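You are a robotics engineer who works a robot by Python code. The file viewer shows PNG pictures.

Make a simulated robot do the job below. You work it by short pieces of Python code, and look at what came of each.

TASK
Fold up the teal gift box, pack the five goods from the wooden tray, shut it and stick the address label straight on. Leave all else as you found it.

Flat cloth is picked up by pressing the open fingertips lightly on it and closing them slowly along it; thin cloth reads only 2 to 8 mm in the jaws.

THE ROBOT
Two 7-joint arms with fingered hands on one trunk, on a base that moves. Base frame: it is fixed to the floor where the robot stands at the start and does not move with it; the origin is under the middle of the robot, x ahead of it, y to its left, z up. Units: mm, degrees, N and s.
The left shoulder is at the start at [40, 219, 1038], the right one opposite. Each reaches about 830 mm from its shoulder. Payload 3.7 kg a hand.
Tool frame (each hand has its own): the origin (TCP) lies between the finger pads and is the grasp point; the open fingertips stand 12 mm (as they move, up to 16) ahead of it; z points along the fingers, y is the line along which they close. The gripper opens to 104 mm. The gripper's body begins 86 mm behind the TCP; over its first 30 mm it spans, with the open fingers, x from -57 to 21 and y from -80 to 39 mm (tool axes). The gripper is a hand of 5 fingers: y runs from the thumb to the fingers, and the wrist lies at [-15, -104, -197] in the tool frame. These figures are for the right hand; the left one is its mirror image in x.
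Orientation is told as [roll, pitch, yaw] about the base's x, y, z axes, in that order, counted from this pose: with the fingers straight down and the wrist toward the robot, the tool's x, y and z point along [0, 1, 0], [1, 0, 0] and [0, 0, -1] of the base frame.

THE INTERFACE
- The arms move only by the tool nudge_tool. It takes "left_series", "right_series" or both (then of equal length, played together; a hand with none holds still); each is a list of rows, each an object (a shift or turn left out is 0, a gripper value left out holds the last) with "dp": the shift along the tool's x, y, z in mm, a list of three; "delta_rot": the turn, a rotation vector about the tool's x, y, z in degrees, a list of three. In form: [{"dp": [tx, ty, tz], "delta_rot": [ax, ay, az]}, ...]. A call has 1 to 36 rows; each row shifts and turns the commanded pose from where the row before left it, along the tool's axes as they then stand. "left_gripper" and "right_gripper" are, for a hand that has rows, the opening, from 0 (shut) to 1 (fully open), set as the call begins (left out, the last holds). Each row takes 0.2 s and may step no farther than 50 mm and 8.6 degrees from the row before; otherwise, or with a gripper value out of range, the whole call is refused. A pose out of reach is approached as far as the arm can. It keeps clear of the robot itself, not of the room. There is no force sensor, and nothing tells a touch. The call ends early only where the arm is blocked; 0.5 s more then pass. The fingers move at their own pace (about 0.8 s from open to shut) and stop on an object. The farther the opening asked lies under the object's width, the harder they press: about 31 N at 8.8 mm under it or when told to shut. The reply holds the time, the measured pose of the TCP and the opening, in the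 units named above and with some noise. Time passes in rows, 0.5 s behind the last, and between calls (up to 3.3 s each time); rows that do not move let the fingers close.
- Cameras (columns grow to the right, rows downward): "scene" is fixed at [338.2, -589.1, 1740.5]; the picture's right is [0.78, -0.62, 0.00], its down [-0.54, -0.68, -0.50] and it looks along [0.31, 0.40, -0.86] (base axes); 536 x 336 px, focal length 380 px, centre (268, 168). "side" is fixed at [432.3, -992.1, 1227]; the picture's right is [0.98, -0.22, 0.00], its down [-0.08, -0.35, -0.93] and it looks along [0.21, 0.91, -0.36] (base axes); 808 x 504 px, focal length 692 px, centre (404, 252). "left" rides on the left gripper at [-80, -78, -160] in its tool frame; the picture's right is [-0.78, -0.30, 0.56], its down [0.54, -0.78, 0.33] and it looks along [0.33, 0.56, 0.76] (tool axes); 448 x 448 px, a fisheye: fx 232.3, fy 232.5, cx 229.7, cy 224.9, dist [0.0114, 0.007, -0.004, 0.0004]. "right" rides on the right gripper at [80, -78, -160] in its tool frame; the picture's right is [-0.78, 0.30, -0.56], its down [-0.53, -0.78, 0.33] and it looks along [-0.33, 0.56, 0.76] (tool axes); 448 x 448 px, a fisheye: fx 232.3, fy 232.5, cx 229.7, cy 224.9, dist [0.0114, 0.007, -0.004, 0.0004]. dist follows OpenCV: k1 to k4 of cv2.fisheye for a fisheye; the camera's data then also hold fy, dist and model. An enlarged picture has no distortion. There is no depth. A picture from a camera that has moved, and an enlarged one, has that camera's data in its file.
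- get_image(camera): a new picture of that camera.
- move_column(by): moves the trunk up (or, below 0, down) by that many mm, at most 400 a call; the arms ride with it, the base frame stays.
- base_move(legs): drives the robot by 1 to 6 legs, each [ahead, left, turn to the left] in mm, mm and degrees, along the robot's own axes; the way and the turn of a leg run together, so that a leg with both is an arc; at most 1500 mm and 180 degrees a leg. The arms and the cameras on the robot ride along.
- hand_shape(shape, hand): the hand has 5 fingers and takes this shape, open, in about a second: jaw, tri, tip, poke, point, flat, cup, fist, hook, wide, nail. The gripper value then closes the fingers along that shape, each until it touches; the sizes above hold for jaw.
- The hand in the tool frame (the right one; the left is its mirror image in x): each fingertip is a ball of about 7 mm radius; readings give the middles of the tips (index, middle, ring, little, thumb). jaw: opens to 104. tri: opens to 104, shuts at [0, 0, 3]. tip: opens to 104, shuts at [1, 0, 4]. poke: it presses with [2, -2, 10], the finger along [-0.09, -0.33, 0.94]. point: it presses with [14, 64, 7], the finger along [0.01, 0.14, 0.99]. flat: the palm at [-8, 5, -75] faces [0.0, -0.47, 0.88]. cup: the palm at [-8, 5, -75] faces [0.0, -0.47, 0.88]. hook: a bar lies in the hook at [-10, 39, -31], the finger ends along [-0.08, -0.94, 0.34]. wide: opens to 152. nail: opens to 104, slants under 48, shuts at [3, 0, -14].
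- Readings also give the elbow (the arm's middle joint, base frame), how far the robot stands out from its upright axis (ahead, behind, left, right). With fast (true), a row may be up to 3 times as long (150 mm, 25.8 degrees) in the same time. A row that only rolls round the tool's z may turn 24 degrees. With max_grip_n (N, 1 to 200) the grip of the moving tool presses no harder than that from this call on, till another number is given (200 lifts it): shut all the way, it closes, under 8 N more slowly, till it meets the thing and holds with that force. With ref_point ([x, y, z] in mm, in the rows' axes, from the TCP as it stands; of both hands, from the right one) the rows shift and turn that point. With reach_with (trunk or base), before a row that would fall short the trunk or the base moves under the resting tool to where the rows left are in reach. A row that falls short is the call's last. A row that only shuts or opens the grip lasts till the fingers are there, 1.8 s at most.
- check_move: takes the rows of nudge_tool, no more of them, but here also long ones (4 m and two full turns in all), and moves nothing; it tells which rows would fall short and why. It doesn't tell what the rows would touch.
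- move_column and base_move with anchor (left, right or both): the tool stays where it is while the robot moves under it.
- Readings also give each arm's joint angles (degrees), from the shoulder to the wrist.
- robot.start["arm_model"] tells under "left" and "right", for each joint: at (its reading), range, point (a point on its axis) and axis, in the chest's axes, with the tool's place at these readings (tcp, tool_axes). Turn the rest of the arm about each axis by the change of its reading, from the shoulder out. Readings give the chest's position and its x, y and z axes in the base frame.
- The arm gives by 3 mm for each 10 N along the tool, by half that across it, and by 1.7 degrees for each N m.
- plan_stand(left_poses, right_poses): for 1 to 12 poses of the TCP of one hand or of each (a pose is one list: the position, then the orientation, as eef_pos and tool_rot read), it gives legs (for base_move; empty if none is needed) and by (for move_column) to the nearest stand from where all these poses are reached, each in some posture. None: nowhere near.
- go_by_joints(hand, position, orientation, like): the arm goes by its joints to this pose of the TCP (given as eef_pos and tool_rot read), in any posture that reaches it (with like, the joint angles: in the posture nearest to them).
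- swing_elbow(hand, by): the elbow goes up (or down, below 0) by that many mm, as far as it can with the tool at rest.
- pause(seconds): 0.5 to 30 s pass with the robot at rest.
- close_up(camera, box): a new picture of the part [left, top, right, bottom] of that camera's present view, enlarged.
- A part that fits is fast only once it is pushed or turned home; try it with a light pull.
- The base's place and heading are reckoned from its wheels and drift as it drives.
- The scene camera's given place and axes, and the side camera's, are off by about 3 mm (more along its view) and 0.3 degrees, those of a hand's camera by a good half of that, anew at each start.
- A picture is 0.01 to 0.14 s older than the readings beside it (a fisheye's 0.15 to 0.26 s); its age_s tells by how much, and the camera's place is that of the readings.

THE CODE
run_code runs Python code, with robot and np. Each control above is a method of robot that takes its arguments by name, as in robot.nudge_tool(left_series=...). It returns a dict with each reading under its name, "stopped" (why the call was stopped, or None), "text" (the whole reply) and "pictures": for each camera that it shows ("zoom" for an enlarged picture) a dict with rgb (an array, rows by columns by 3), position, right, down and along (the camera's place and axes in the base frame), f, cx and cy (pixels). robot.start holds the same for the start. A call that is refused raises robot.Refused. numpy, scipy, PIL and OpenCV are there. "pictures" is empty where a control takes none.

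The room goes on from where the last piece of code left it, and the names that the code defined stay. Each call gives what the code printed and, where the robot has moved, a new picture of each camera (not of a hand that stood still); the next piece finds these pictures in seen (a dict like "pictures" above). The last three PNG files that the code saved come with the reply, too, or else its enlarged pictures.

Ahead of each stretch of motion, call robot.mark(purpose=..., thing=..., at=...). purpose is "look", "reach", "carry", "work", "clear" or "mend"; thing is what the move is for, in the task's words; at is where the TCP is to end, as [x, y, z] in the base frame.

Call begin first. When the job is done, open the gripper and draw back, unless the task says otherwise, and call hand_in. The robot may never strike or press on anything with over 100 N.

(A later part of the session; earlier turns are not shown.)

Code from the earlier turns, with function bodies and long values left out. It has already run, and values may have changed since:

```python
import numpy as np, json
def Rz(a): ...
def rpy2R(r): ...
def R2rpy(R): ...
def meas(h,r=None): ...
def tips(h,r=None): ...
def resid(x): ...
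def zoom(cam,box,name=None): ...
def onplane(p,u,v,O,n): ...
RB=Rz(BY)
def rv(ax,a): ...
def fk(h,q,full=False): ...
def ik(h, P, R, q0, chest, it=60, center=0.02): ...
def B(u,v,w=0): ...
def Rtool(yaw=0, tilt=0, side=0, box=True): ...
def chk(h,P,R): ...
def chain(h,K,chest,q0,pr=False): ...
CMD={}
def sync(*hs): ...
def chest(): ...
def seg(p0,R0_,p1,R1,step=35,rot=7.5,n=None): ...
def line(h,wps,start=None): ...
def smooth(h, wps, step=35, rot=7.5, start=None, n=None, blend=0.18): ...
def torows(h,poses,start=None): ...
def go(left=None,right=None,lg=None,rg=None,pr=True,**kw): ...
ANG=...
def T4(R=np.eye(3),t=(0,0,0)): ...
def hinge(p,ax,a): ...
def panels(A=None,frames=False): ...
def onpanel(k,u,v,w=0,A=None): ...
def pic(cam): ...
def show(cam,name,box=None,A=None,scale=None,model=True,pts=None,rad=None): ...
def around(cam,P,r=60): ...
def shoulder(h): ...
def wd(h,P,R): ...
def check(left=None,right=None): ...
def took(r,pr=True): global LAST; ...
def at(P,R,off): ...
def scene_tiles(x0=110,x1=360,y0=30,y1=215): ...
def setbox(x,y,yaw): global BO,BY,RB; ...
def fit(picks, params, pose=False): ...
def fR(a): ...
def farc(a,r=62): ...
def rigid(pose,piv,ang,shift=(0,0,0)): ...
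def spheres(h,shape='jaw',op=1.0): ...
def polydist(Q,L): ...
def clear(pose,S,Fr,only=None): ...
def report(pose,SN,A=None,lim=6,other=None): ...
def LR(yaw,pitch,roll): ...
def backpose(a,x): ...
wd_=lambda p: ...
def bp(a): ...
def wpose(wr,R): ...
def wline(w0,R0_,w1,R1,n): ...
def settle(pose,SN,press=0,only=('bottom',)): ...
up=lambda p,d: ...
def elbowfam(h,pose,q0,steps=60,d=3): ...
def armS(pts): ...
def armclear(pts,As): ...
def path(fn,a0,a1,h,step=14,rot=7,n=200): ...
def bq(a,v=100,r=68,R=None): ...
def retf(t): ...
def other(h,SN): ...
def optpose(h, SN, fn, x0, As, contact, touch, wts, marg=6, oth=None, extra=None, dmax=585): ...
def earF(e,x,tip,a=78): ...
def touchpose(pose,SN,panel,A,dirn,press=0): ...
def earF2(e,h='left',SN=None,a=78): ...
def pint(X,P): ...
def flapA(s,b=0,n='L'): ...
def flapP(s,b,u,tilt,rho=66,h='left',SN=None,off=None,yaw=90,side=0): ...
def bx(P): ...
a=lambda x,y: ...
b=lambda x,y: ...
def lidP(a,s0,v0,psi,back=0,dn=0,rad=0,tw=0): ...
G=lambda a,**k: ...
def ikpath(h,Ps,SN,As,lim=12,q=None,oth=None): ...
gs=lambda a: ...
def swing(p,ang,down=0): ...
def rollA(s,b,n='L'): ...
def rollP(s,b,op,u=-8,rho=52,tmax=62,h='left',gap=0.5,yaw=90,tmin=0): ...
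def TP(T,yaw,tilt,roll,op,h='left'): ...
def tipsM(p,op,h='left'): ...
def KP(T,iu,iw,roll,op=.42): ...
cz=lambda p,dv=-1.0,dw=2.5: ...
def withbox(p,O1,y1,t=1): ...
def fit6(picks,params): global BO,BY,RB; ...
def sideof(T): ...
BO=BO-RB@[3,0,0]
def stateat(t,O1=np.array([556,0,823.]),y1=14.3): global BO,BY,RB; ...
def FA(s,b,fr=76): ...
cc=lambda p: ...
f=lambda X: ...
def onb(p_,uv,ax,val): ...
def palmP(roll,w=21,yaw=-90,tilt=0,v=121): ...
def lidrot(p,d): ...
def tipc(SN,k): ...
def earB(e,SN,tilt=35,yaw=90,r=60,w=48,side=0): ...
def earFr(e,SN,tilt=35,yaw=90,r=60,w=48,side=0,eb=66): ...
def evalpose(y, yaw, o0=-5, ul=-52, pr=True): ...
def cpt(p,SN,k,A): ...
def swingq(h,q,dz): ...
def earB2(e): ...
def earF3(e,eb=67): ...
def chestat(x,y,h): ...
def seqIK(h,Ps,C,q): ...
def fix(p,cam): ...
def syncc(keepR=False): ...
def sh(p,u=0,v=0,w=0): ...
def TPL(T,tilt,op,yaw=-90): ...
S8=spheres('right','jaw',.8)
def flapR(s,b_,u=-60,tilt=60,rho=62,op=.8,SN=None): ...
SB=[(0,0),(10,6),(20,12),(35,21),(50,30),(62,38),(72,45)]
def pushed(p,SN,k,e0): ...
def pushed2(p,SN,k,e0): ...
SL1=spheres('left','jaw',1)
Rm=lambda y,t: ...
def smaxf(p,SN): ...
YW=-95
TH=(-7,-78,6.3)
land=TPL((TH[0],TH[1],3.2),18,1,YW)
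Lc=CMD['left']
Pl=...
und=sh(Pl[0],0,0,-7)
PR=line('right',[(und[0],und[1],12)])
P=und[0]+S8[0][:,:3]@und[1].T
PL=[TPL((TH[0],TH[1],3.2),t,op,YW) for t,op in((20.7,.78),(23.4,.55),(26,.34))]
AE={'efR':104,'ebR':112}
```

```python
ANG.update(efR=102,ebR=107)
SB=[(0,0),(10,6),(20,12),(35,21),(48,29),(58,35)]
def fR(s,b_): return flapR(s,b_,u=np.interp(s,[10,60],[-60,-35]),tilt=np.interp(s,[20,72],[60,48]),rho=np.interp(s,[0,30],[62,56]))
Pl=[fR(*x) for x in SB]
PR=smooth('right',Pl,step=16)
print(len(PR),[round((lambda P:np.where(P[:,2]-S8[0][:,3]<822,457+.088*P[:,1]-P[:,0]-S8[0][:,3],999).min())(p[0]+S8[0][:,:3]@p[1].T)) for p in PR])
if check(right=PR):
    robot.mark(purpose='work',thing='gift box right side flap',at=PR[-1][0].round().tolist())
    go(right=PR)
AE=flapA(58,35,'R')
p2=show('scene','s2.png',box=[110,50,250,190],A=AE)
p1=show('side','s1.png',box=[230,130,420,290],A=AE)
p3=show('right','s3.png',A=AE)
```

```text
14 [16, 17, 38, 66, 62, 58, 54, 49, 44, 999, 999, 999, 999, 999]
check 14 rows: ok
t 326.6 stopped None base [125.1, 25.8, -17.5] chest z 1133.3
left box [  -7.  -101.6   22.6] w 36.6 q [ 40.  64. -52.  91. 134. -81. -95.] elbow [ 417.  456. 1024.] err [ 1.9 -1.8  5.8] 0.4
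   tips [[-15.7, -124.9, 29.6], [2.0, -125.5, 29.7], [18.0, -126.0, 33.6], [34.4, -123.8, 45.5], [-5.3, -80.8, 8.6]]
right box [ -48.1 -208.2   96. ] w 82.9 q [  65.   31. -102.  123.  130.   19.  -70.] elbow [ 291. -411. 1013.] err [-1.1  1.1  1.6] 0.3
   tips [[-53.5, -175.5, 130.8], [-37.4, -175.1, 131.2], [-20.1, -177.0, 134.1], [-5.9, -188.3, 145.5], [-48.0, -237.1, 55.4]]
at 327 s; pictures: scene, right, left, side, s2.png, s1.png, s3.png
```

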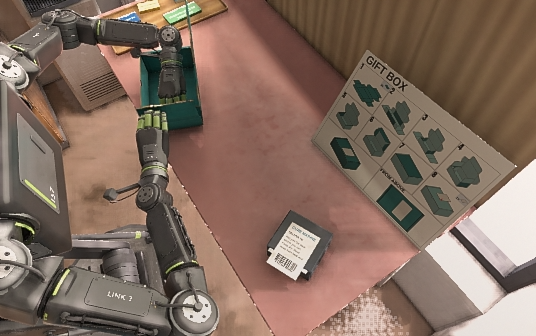

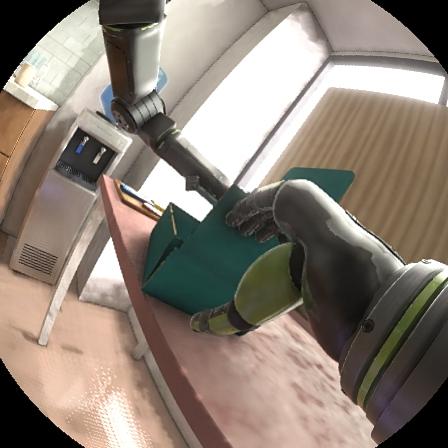

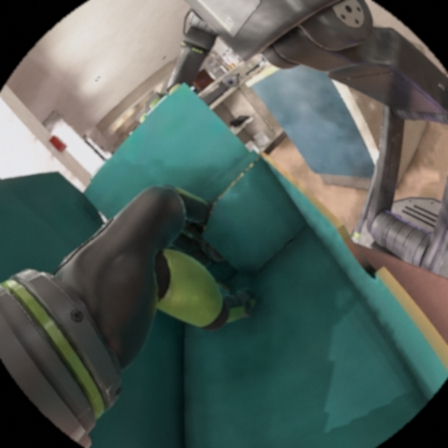

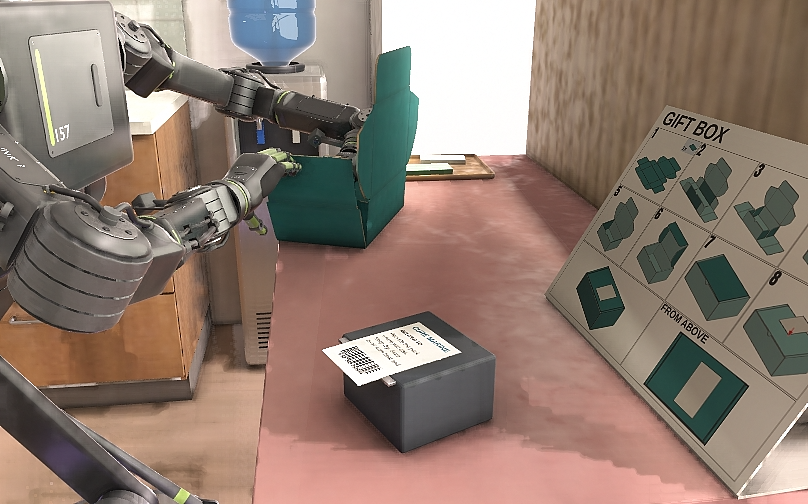

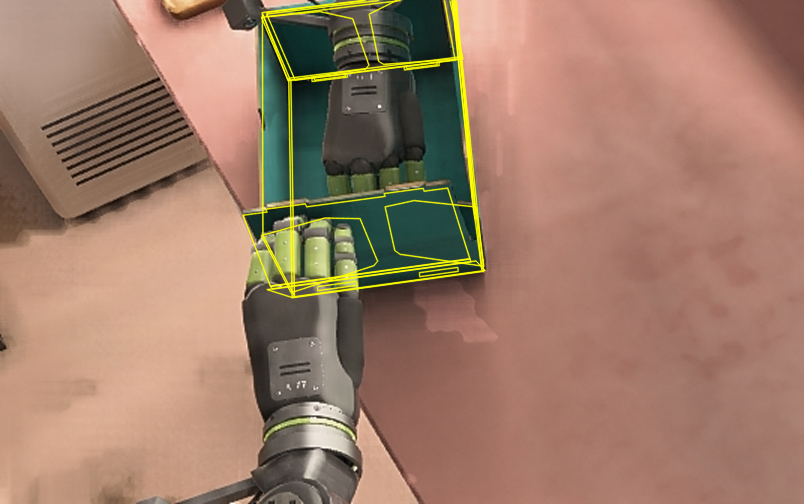

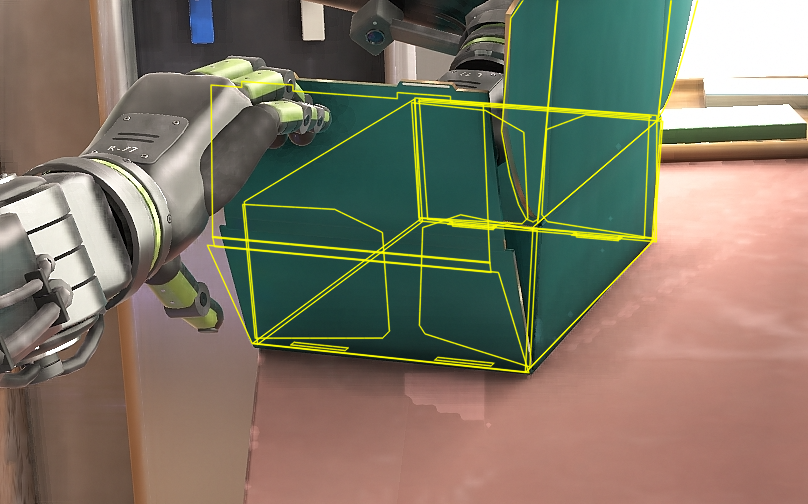

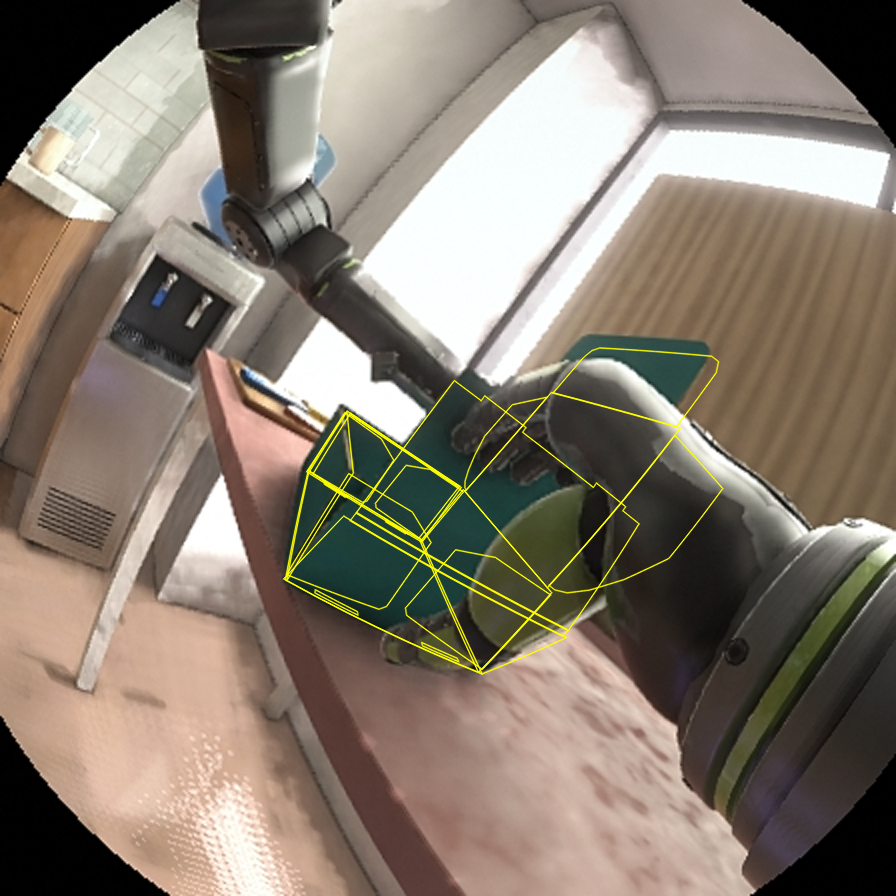

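```python
ANG.update(sideR=70,in1R=4,in2R=4)
fit([(p1,(516,252),'sideR',(80,-206.5,-3)),(p1,(223,227),'sideR',(-80,-206.5,-3)),(p2,a(449,181),'inR',(73,-292,-1.5)),(p2,a(243,210),'inR',(-73,-292,-1.5)),(p1,(424,83),'inR',(42,-295,-1.5)),
     (p1,(529,373),'bottom',(80,-126,-3)),(p1,(255,346),'bottom',(-80,-126,-3)),(p2,a(261,12),'sideL',(-80,206.5,-3))],['sideR','in2R'],pose=True)
p1=show('side','s1.png',box=[250,130,400,260])
p3=show('left','s3.png')
pm=meas('left');SN=spheres('left','jaw',.35)
for s in(70,75,80,85,90):print(s,report(pm,SN,{'sideR':s,'efR':0,'ebR':0},8))
```

```text
{'sideR': 70.5, 'in2R': 6.1} [598.5 229.4 823. ] -27.94 res [1.8 0.7 0.4 0.5 1.5 2.4 1.4 2. ]
70 t2/bottom:6 ttip/bottom:0 i2/sideR:4 itip/sideR:0 m1/sideR:1 m2/sideR:-2 mtip/sideR:-1 r1/sideR:5 r2/sideR:0 rtip/sideR:-1 ttip/table:3
75 t2/bottom:6 ttip/bottom:0 i1/sideR:7 i2/sideR:0 itip/sideR:-2 l2/sideR:8 ltip/sideR:4 m1/sideR:-4 m2/sideR:-6 mtip/sideR:-4 r1/sideR:0 r2/sideR:-3 rtip/sideR:-4 m1/stripR:2 r1/stripR:7 m1/inR:5 ttip/table:3
80 t2/bottom:6 ttip/bottom:0 i1/sideR:2 i2/sideR:-3 itip/sideR:-5 l2/sideR:3 ltip/sideR:0 m0/sideR:8 m1/sideR:-9 m2/sideR:-10 mtip/sideR:-7 r1/sideR:-5 r2/sideR:-7 rtip/sideR:-7 m0/stripR:7 m1/stripR:-4 r1/stripR:0 m0/inR:7 m1/inR:1 r1/inR:4 ttip/table:3
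85 t2/bottom:6 ttip/bottom:0 i1/sideR:-2 i2/sideR:-6 itip/sideR:-8 l1/sideR:4 l2/sideR:-2 ltip/sideR:-4 m0/sideR:1 m1/sideR:-8 m2/sideR:-7 mtip/sideR:-8 r0/sideR:5 r1/sideR:-10 r2/sideR:-8 rtip/sideR:-8 m0/stripR:-1 m1/stripR:-5 r0/stripR:4 r1/stripR:-6 m0/inR:-1 m1/inR:1 r0/inR:3 r1/inR:-0 ttip/table:3
90 t2/bottom:6 ttip/bottom:0 i0/sideR:4 i1/sideR:-7 i2/sideR:-9 itip/sideR:-7 l1/sideR:-2 l2/sideR:-6 ltip/sideR:-8 m0/sideR:-4 m1/sideR:-2 m2/sideR:-3 mtip/sideR:-6 r0/sideR:-1 r1/sideR:-7 r2/sideR:-4 rtip/sideR:-5 i0/stripR:4 i1/stripR:4 l1/stripR:3 m0/stripR:-8 m1/stripR:-0 r0/stripR:-4 r1/stripR:-5 i0/inR:5 l1/inR:6 m0/inR:-8 m1/inR:4 r0/inR:-4 r1/inR:-0 ttip/table:3
at 327 s; pictures: s1.png, s3.png
```

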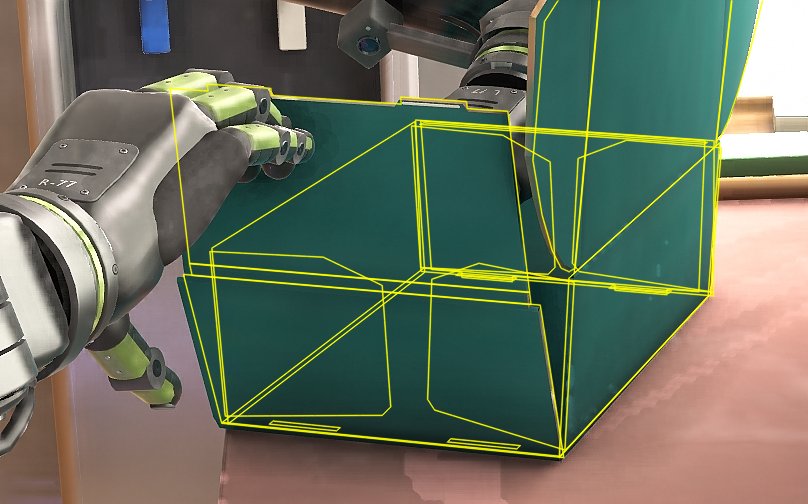

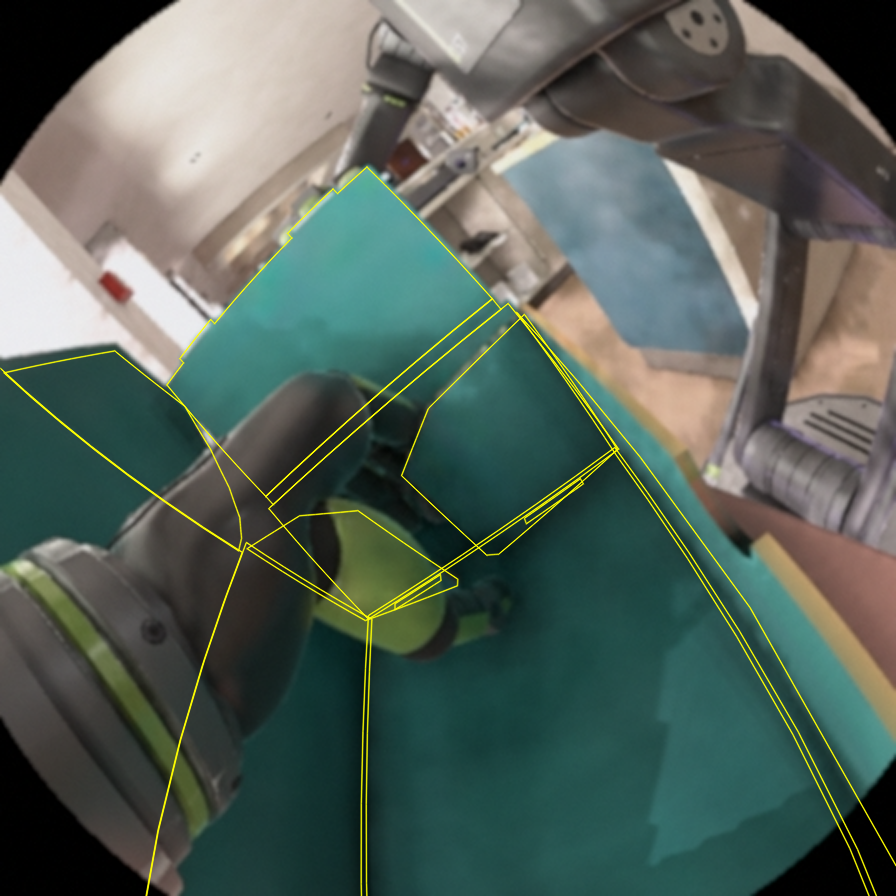

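```python
pe=flapR(32,2,u=-40,tilt=55,rho=56)
PR=line('right',[(pe[0],pe[1],20)]);n=len(PR);print(n,bx(pe[0]),tipsM(pe,.8,'right'),report(pe,S8,flapA(36,3,'R'),12))
Lc=CMD['left'];S34=spheres('left','jaw',.34)
PL=[Lc]*(n-1)+[sh(Lc,0,-4,9),sh(Lc,0,-16,18)]
PL+=smooth('left',[sh(Lc,0,-22,45),(B(-12,-112,105),Rtool(-94,18)),(B(-18,-30,122),Rtool(-92,9)),(B(-28,95,115),Rtool(-90,0)),(B(-28,122,98),Rtool(-90,0))],step=36,start=PL[-1])
AE={**flapA(36,3,'R'),'efR':84,'ebR':84}
q=ikpath('left',PL[n-1:],S34,AE,10)
if check(left=PL,right=PR):
    robot.mark(purpose='reach',thing='gift box left wall',at=PL[-1][0].round().tolist())
    go(left=PL,right=PR)
p2=show('scene','s2.png',box=[110,30,270,190],A=AE)
p1=show('side','s1.png',box=[230,130,420,290],A=AE)
p3=show('left','s3.png',A=AE)
```

```text
6 [ -51. -288.   22.] [[-57, -257, 60], [-40, -257, 60], [-23, -259, 63], [-8, -275, 71], [-51, -315, -20]] 
0 [ -11. -105.   26.] 456 [ 30  57 -34  91 125 -88 -88] 0 [405 441 984] t2/bottom:10 ttip/bottom:4 i0/efR:9 i1/efR:-5 i2/efR:-8 itip/efR:-9 m1/efR:-3 m2/efR:-5 mtip/efR:-5 l1/ebR:-2 l2/ebR:-6 ltip/ebR:-8 m1/ebR:3 m2/ebR:1 mtip/ebR:-0 r0/ebR:9 r1/ebR:-8 r2/ebR:-7 rtip/ebR:-7 ttip/table:7 ('front', 33)
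1 [ -11. -117.   35.] 446 [ 29  56 -32  94 124 -88 -85] 0 [405 439 981] i0/efR:10 i1/efR:-5 i2/efR:-1 itip/efR:3 m1/efR:9 m2/efR:6 mtip/efR:4 l1/ebR:-7 l2/ebR:-4 ltip/ebR:1 m2/ebR:9 mtip/ebR:6 r1/ebR:5 r2/ebR:5 rtip/ebR:4 ('front', 38)
2 [ -11. -123.   69.] 430 [ 32  58 -31  98 125 -88 -79] 0 [410 442 991] itip/efR:10 ('front', 66)
3 [ -12. -113.  104.] 412 [ 38  61 -32 103 124 -88 -72] 0 [ 417  452 1018]  ('tuck', 83)
4 [-14. -88. 115.] 414 [ 43  65 -35 102 124 -89 -72] 0 [ 416  463 1039]  ('tuck', 90)
5 [-17. -48. 121.] 426 [ 48  70 -40  99 125 -91 -75] 0 [ 410  475 1064]  ('tuck', 98)
6 [-19. -12. 122.] 440 [ 53  73 -45  96 125 -93 -80] 0 [ 405  483 1081]  ('tuck', 105)
7 [-23.  24. 121.] 456 [ 58  76 -51  91 125 -95 -84] 0 [ 400  488 1094]  ('tuck', 113)
8 [-26.  59. 119.] 472 [ 63  77 -57  86 124 -97 -89] 0 [ 398  491 1104]  ('tuck', 124)
9 [-28.  92. 115.] 489 [ 69  77 -63  81 122 -99 -93] 0 [ 399  491 1110]  ('tuck', 135)
10 [-28. 122.  98.] 512 [  69   76  -66   74  121 -100 -100] 0 [ 404  487 1108]  ('dustL', 134)
check 16 rows: ok
t 330.7 stopped None base [125.1, 25.8, -17.5] chest z 1136.4
left box [-26.7 122.5  96.4] w 37.6 q [  55.   74.  -47.   74.  116. -104.  -98.] elbow [ 407.  483. 1093.] err [ 1.3  0.5 -1.6] 0.3
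   tips [[-33.4, 97.9, 92.3], [-15.8, 96.6, 92.8], [0.1, 96.0, 95.4], [16.0, 94.4, 108.3], [-26.5, 149.1, 93.3]]
right box [ -50.4 -285.9   23.6] w 83.5 q [  9.  36. -51. 117. 118. -24. -88.] elbow [  91. -381.  878.] err [0.6 2.  1.4] 0.3
   tips [[-56.5, -254.8, 61.9], [-39.6, -255.2, 60.9], [-22.3, -257.3, 63.6], [-8.2, -269.4, 74.3], [-50.4, -312.2, -18.8]]
at 331 s; pictures: scene, right, left, side, s2.png, s1.png, s3.png
```

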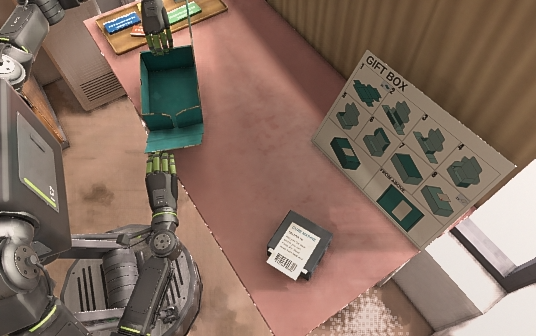

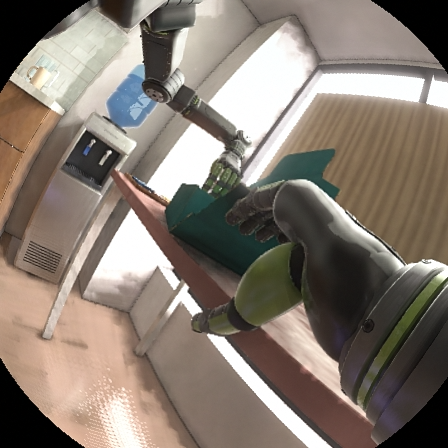

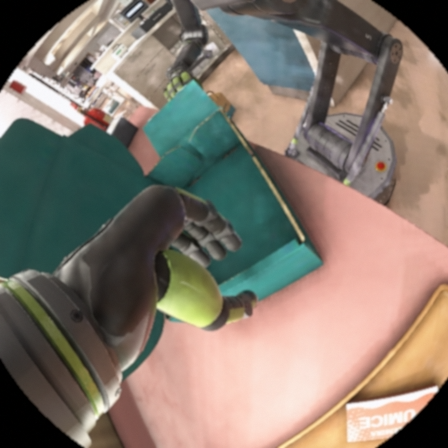

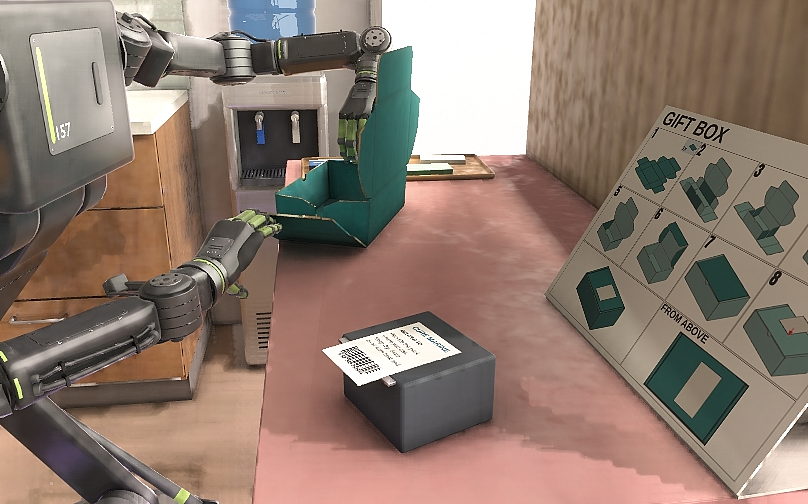

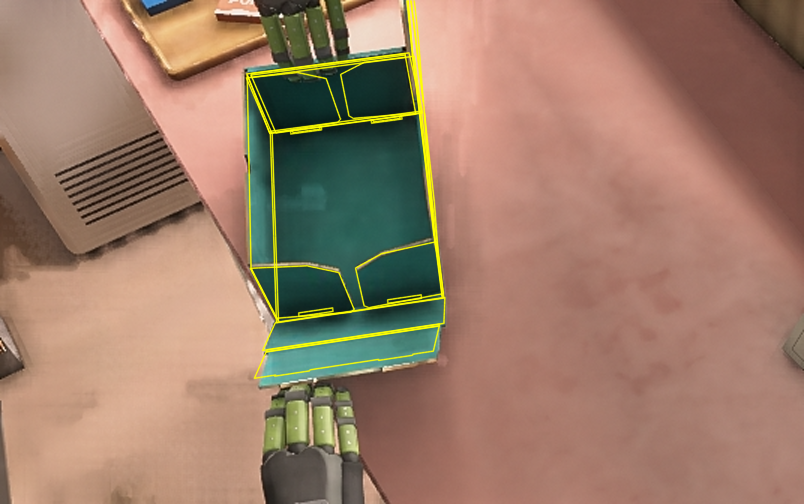

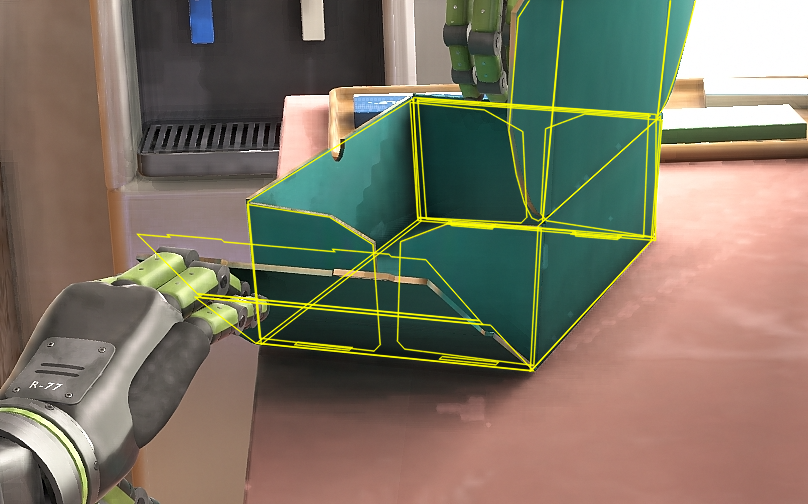

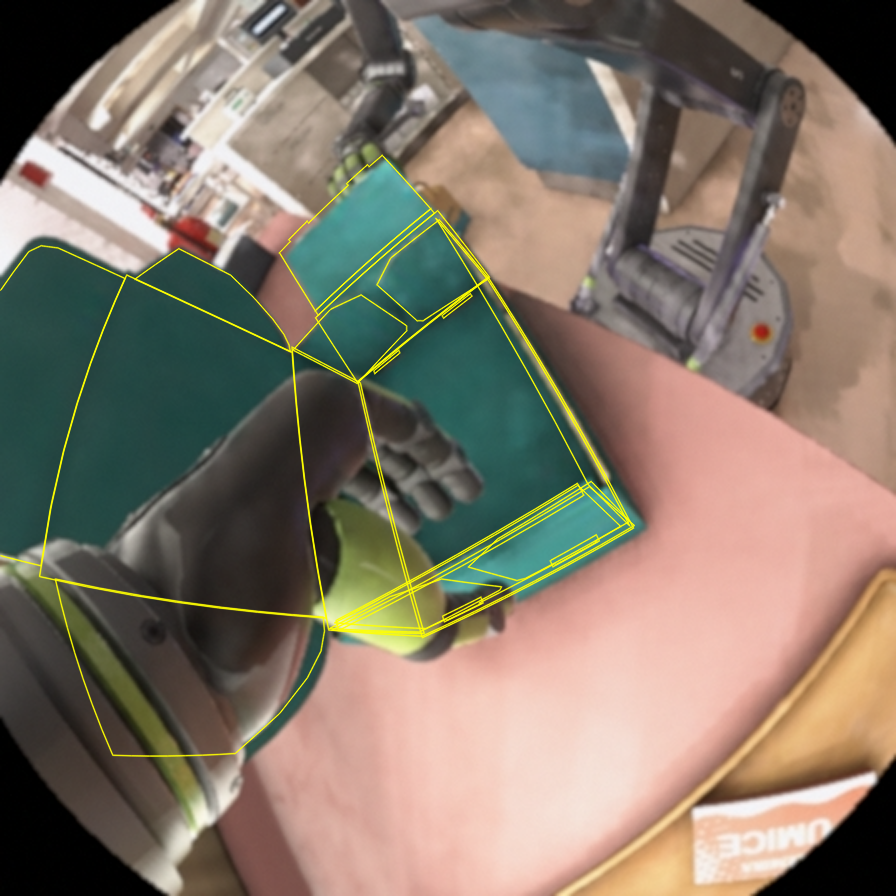

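```python
ANG.update(efR=88,ebR=88,sideR=32,in1R=0,in2R=0)
OPR=.63;S63=spheres('right','jaw',OPR)
def fR2(s,b_,u,t): return flapP(s,b_,u,t,rho=54,h='right',SN=S63,off=[11,7+52*OPR,4])
K=[(32,1),(50,5),(70,10),(88,16)]
P1=[fR2(s,b_,-38,t) for (s,b_),t in zip(K,(55,55,54,52))]
A1=[flapA(s,b_,'R') for s,b_ in K]
P2=[];A2=[]
for b_ in(35,55,75,95,110,125,135):
    p,t,g,A,SN=rollP(90,b_,OPR,u=-48,h='right',tmax=52);P2.append(p);A2.append({**A,'efR':90,'ebR':90});print(b_,round(t,1),round(g,1),tipsM(p,OPR,'right'))
pw=(B(-28,121.5,38),Rtool(-90,0))
q=ikpath('right',P1+P2,S63,A1+A2,8,oth=(pw,spheres('left','jaw',0)))
check(right=P1+P2)
```

```text
35 52 14.5 [[-54, -100, 133], [-37, -99, 133], [-20, -102, 136], [-5, -115, 145], [-48, -150, 70]]
55 50.1 -0.0 [[-54, -83, 121], [-37, -83, 121], [-20, -85, 124], [-5, -98, 134], [-48, -135, 60]]
75 38.3 -0.0 [[-54, -72, 104], [-37, -71, 104], [-20, -73, 107], [-5, -84, 120], [-48, -135, 55]]
95 32.1 -0.0 [[-54, -67, 85], [-37, -66, 84], [-20, -68, 88], [-5, -77, 102], [-48, -135, 43]]
110 33.0 0.0 [[-54, -67, 71], [-37, -67, 71], [-20, -68, 75], [-5, -78, 88], [-48, -136, 28]]
125 38.2 0.0 [[-54, -72, 58], [-37, -71, 58], [-20, -73, 61], [-5, -84, 73], [-48, -136, 9]]
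135 39.5 -0.0 [[-54, -73, 54], [-37, -72, 53], [-20, -74, 57], [-5, -85, 69], [-48, -135, 3]]
0 [ -49. -284.   23.] 353 [ -3  25 -35 117 101 -38 -78] 0 [  62 -314  846] m1/inR:0 m2/inR:5 r1/inR:6 r2/inR:7 ('table', 200)
1 [ -49. -250.   71.] 332 [  6  24 -42 122  86 -33 -58] 0 [ 106 -319  846] itip/inR:6 m1/inR:1 m2/inR:-0 mtip/inR:6 r1/inR:7 r2/inR:4 rtip/inR:6 ('table', 200)
2 [ -49. -199.  103.] 336 [ 15  17 -48 121  68 -32 -37] 0 [ 161 -297  844] i2/inR:5 itip/inR:0 m1/inR:6 m2/inR:1 mtip/inR:0 r2/inR:4 rtip/inR:2 ('table', 200)
3 [ -49. -151.  112.] 358 [ 24  12 -57 116  54 -30 -21] 0 [ 215 -282  856] i2/inR:7 itip/inR:1 m2/inR:4 mtip/inR:-0 rtip/inR:3 ('table', 200)
4 [ -48. -127.  104.] 379 [ 28  10 -61 111  52 -26 -18] 0 [ 234 -275  863] i2/inR:7 itip/inR:1 m2/inR:6 mtip/inR:0 rtip/inR:4 ('dustR', 195)
5 [ -48. -111.   93.] 392 [ 30   8 -63 108  49 -26 -15] 0 [ 247 -268  868] ttip/efR:3 t2/sideR:7 ttip/sideR:0 i2/inR:7 itip/inR:1 m2/inR:7 mtip/inR:0 rtip/inR:4 ('dustR', 181)
6 [ -48. -105.   82.] 394 [ 39   6 -67 107  40 -38   1] 0 [ 287 -267  894] ttip/efR:3 t2/sideR:6 ttip/sideR:0 i2/inR:6 itip/inR:1 m2/inR:8 mtip/inR:0 rtip/inR:4 ('dustR', 161)
7 [ -48. -102.   67.] 402 [ 43   4 -70 105  39 -42   5] 0 [ 305 -264  908] t2/efR:8 ttip/efR:3 t2/sideR:5 ttip/sideR:0 i2/inR:5 itip/inR:1 m2/inR:8 mtip/inR:0 rtip/inR:4 ('table', 122)
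8 [ -48. -103.   52.] 407 [ 42   5 -72 104  39 -39   5] 0 [ 300 -269  905] ttip/efR:3 t2/sideR:5 ttip/sideR:1 i2/inR:4 itip/inR:0 m2/inR:8 mtip/inR:0 rtip/inR:3 ('table', 107)
9 [ -48. -105.   36.] 413 [ 39   8 -73 103  39 -29   1] 0 [ 281 -278  893] ttip/bottom:5 ttip/efR:3 t2/sideR:6 ttip/sideR:1 l1/stripR:5 i1/inR:4 i2/inR:1 itip/inR:0 l1/inR:5 l2/inR:4 ltip/inR:6 m2/inR:6 mtip/inR:0 r2/inR:7 rtip/inR:2 ttip/table:3 ('dustR', 164)
10 [ -48. -106.   31.] 416 [ 38   9 -74 102  39 -26   0] 0 [ 277 -280  891] ttip/bottom:1 i0/efR:8 ttip/efR:3 i0/sideR:8 l0/sideR:3 l1/sideR:5 t2/sideR:6 ttip/sideR:0 i0/stripR:3 l0/stripR:3 l1/stripR:0 i0/inR:3 i1/inR:5 i2/inR:5 itip/inR:5 l0/inR:3 l1/inR:-0 l2/inR:3 ltip/inR:7 mtip/inR:5 rtip/inR:6 t2/table:4 ttip/table:-2 ('dustR', 168)
check 11 rows: ok
at 331 s; pictures: scene, side
```

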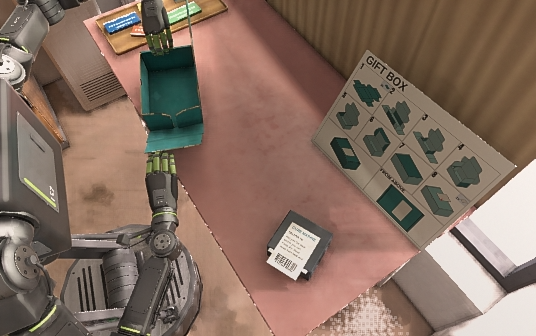

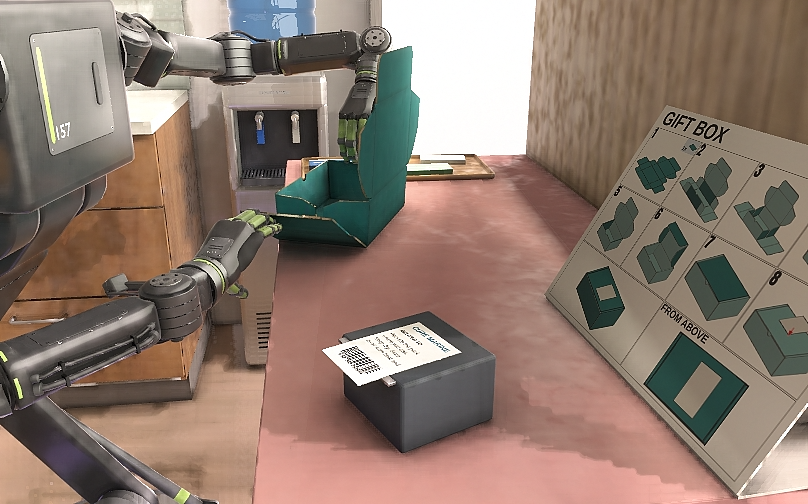

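```python
pw=(B(-28,121.5,37),Rtool(-90,0))
robot.mark(purpose='reach',thing='gift box left wall',at=pw[0].round().tolist())
go(left=line('left',[(*pw,22)]),pr=False)
go(left=[pw],lg=0,max_grip_n=200)
PR=smooth('right',P1+P2[:2],step=16)
robot.mark(purpose='work',thing='gift box right side wall',at=PR[-1][0].round().tolist())
go(right=PR,rg=OPR)
AE={**rollA(90,55,'R'),'efR':90,'ebR':90}
p2=show('scene','s2.png',box=[120,40,240,170],A=AE)
p1=show('side','s1.png',box=[250,130,420,280],A=AE)
p3=show('left','s3.png',A=AE)
```

```text
t 333.5 stopped None base [125.1, 25.8, -17.5] chest z 1137.3
left box [-27.3 121.2  36.2] w 4.1 q [  50.   73.  -51.   72.  116.  -96. -104.] elbow [ 402.  479. 1077.] err [ 0.7 -0.3 -0.8] 0.2
   tips [[-33.4, 115.0, 32.4], [-16.3, 115.5, 33.0], [-0.0, 112.9, 35.3], [15.9, 114.7, 48.5], [-27.0, 138.0, 33.0]]
right box [ -50.5 -285.7   23.4] w 83.5 q [  9.  36. -51. 117. 118. -24. -88.] elbow [  92. -378.  880.] err [0.5 2.2 1.2] 0.3
   tips [[-56.6, -254.6, 61.7], [-39.7, -255.0, 60.7], [-22.4, -257.2, 63.4], [-8.3, -269.2, 74.1], [-50.4, -312.0, -19.0]]
t 336.9 stopped None base [125.1, 25.8, -17.5] chest z 1135.5
left box [-27.7 122.6  35. ] w 0.6 q [  50.   73.  -51.   72.  116.  -96. -104.] elbow [ 404.  483. 1079.] err [ 0.3  1.1 -2. ] 0.3
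   tips [[-33.9, 116.3, 31.2], [-15.8, 117.7, 31.9], [-1.6, 119.5, 35.4], [14.4, 121.1, 47.2], [-29.2, 133.9, 31.9]]
right box [ -48.9 -110.7   93.8] w 67.4 q [  71.   12. -105.  108.  135.   23.  -67.] elbow [ 364. -330. 1026.] err [-0.9  0.5  1.1] 0.3
   tips [[-54.6, -82.2, 121.8], [-37.5, -81.7, 122.7], [-21.1, -84.2, 125.7], [-5.3, -93.3, 134.3], [-47.3, -134.0, 60.1]]
at 337 s; pictures: scene, right, left, side, s2.png, s1.png, s3.png
```

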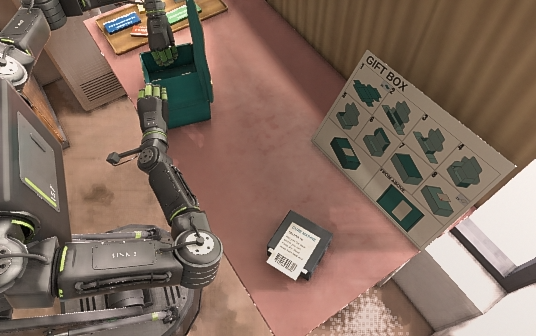

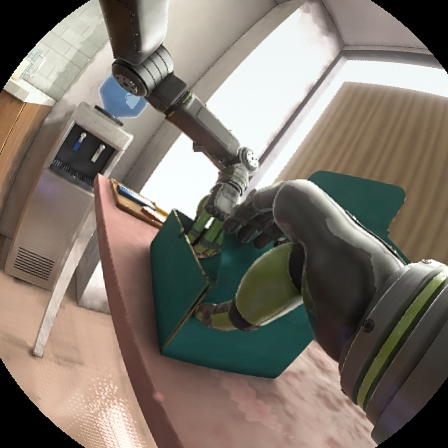

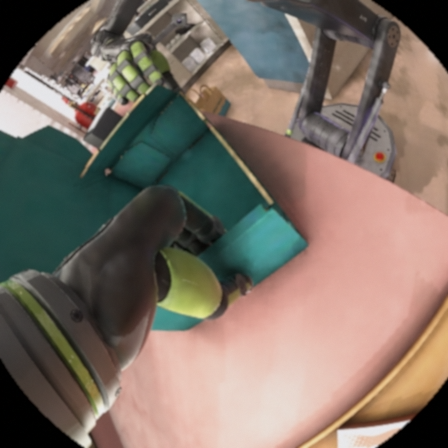

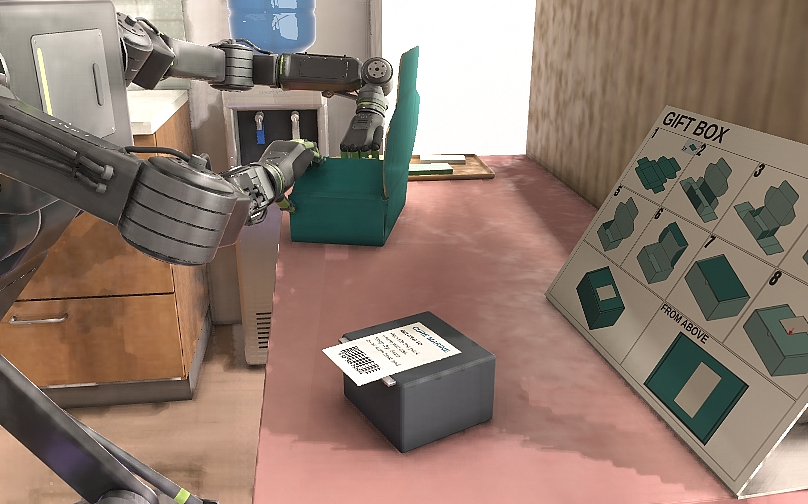

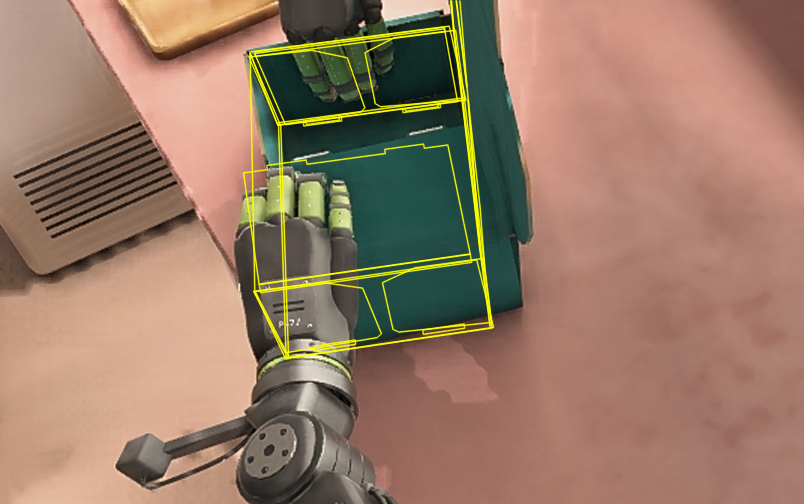

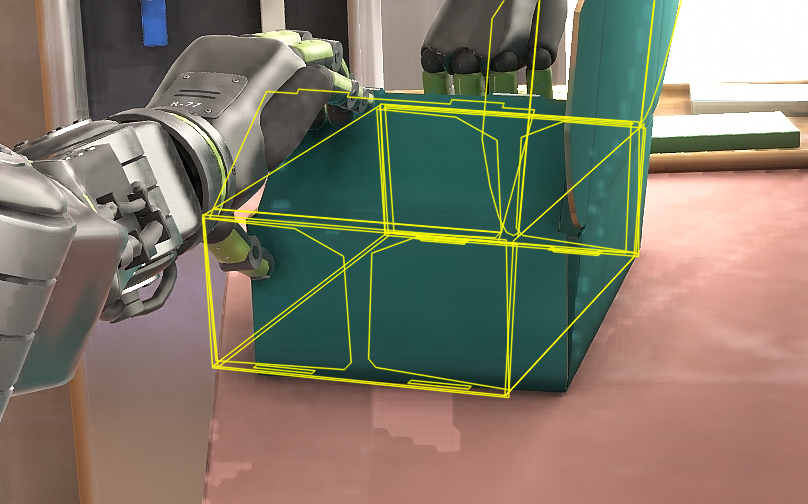

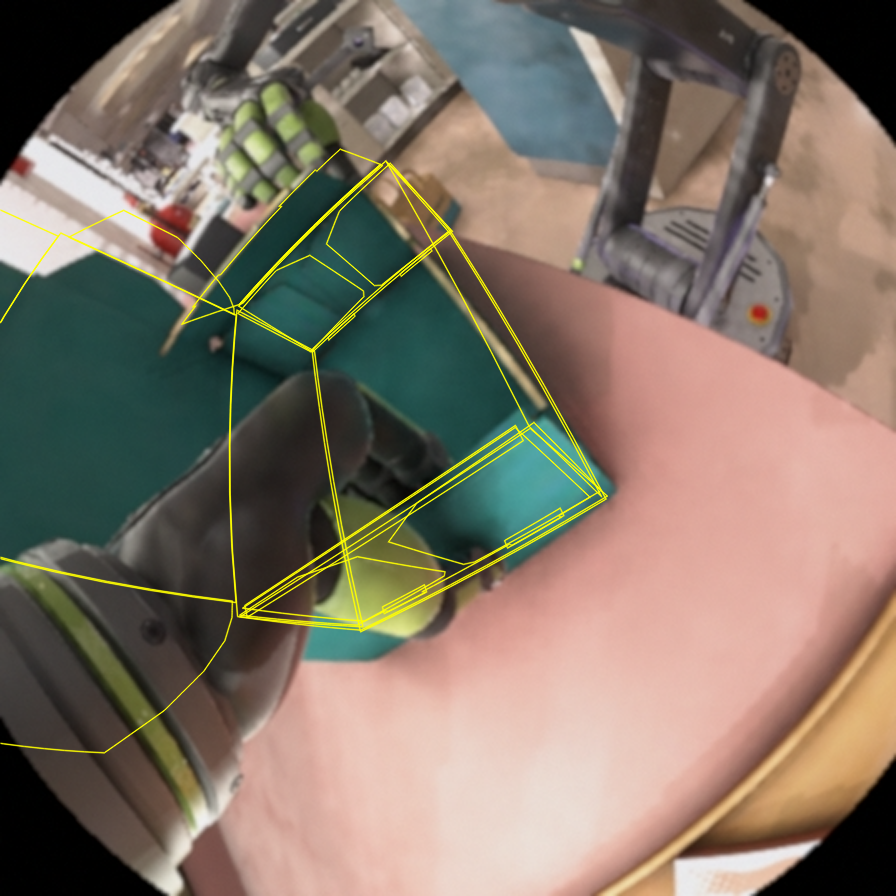

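```python
ANG.update(sideR=89,in1R=28,in2R=28,efR=90,ebR=90)
fit([(p1,(566,392),'sideR',(80,-125,-3)),(p1,(255,376),'sideR',(-80,-125,-3)),(p1,(567,243),'sideR',(80,-206.5,-3)),(p1,(250,224),'sideR',(-80,-206.5,-3)),
     (p2,a(521,308),'sideR',(80,-125,-3)),(p2,a(518,236),'sideR',(80,-206.5,-3)),(p2,a(246,49),'sideL',(-80,206.5,-3)),(p2,a(445,10),'sideL',(80,206.5,-3)),(p2,a(426,130),'inR',(42,-295,-1.5)),(p2,a(312,156),'inR',(-42,-295,-1.5))],['sideR','in2R'],pose=True)
print(((tips('right')-BO)@RB).round(1).tolist(),((tips('left')-BO)@RB).round(1).tolist())
print(report(meas('right'),S63,None,8))
p2=show('scene','s2.png',box=[130,50,230,150])
p1=show('side','s1.png',box=[270,140,410,260])
p3=show('right','s3.png',box=[130,190,300,390],model=False)
```

```text
{'sideR': 89.0, 'in2R': 25.3} [613.3 230.7 823. ] -21.38 res [1.1 2.2 3.3 1.5 3.2 6.1 1.8 0.9 1.2 0.4]
[[-77.0, -82.0, 121.8], [-59.9, -83.4, 122.7], [-43.9, -87.7, 125.7], [-29.3, -98.6, 134.3], [-75.6, -134.2, 60.1]] [[-33.8, 112.9, 31.2], [-15.6, 112.2, 31.9], [-1.3, 112.3, 35.4], [14.8, 112.1, 47.2], [-27.1, 129.9, 31.9]]
ttip/front:3 ttip/efR:3 t2/sideR:5 ttip/sideR:-1 i2/inR:2 itip/inR:-4 m2/inR:3 mtip/inR:-4 rtip/inR:1
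at 337 s; pictures: s2.png, s1.png, s3.png
```

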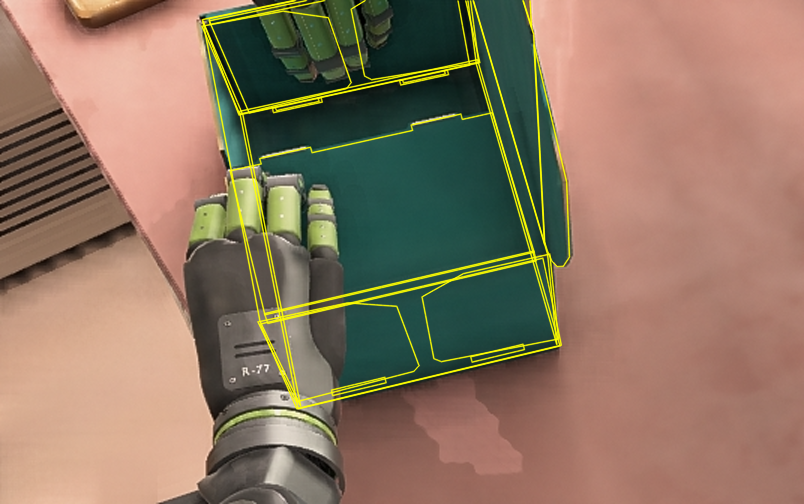

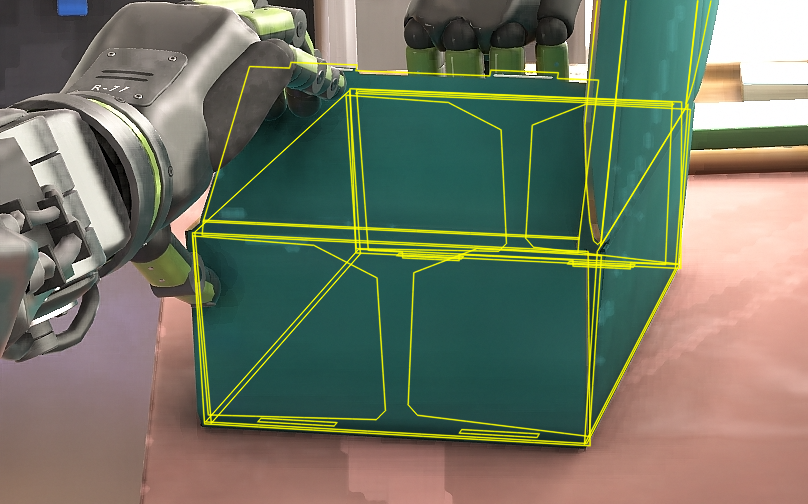

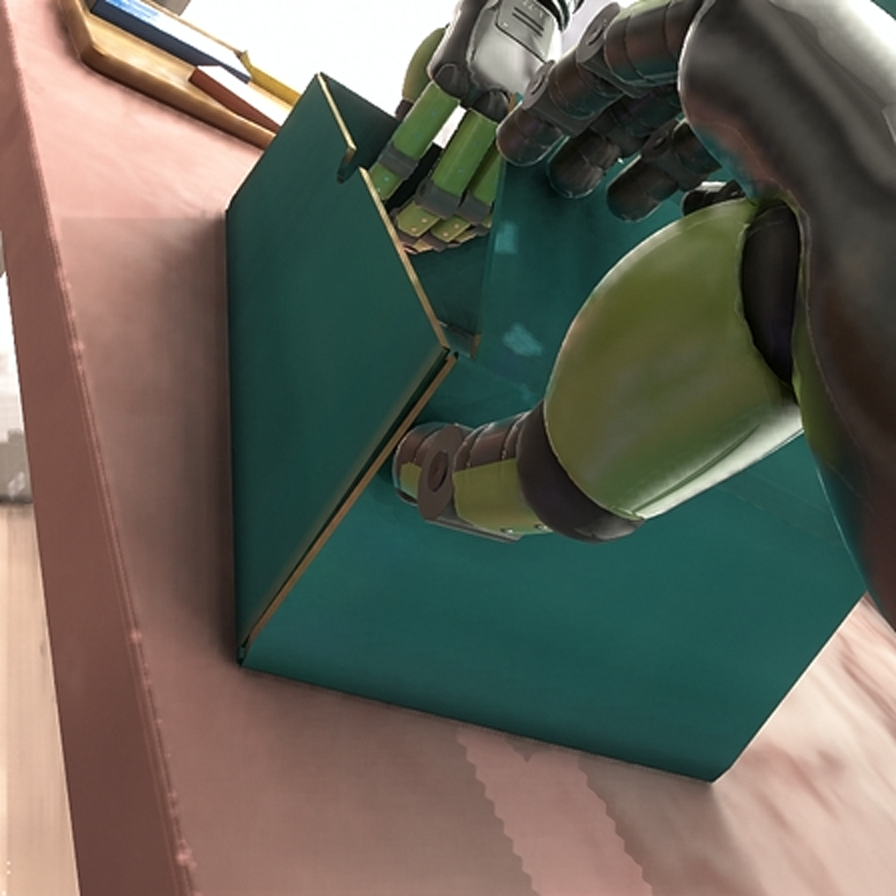

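```python
pc=CMD['right'];Lc=CMD['left']
pt,t,g,A,SN=rollP(90,78,OPR,u=-49,h='right',tmax=52,gap=2,rho=50)
pm_,t2,g2,A2_,SN=rollP(90,64,OPR,u=-61,h='right',tmax=52,gap=2,rho=62)
print(bx(pc[0]),bx(pm_[0]),bx(pt[0]),t2,t,tipsM(pt,OPR,'right'))
PR=[pc]+smooth('right',[pm_,pt],step=6,rot=4)
Ld=(Lc[0]-[0,0,7],Rz(-2)@Lc[1]);Le=(Lc[0]-[0,0,7.5],Rz(-6)@Lc[1])
PL=[Ld,Le]
print(len(PR))
if check(left=PL,right=PR):
    robot.mark(purpose='work',thing='gift box right inner wall (roll over)',at=PR[-1][0].round().tolist())
    go(left=PL,right=PR)
AE={**rollA(89,78,'R'),'efR':90,'ebR':90}
p2=show('scene','s2.png',box=[130,50,230,150],A=AE)
p1=show('side','s1.png',box=[270,140,410,260],A=AE)
p3=show('right','s3.png',box=[130,190,300,390],model=False)
```

```text
[ -74. -112.   93.] [ -61. -104.  100.] [ -49. -106.   79.] 31.96660311208809 37.46160267899057 [[-55, -72, 101], [-38, -72, 100], [-21, -74, 104], [-6, -85, 117], [-49, -137, 53]]
10
check 10 rows: ok
t 339.4 stopped None base [125.1, 25.8, -17.5] chest z 1134.2
left box [-26.9 117.8  35.3] w 0.1 q [  51.   71.  -51.   70.  114. -100. -108.] elbow [ 409.  473. 1074.] err [0.4 0.5 5.8] 0.4
   tips [[-33.9, 112.2, 30.9], [-16.4, 111.8, 32.5], [-1.5, 111.3, 38.4], [13.8, 107.1, 47.9], [-26.4, 130.2, 32.1]]
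right box [ -49.8 -103.8   82.6] w 64.8 q [  86.    6. -111.   99.  142.   10.  -57.] elbow [ 391. -307. 1108.] err [-0.8  2.3  3.2] 0.3
   tips [[-55.5, -69.8, 103.5], [-38.4, -68.2, 104.8], [-22.0, -70.7, 107.7], [-6.2, -77.7, 118.1], [-48.6, -133.9, 55.9]]
at 339 s; pictures: scene, right, left, side, s2.png, s1.png, s3.png
```

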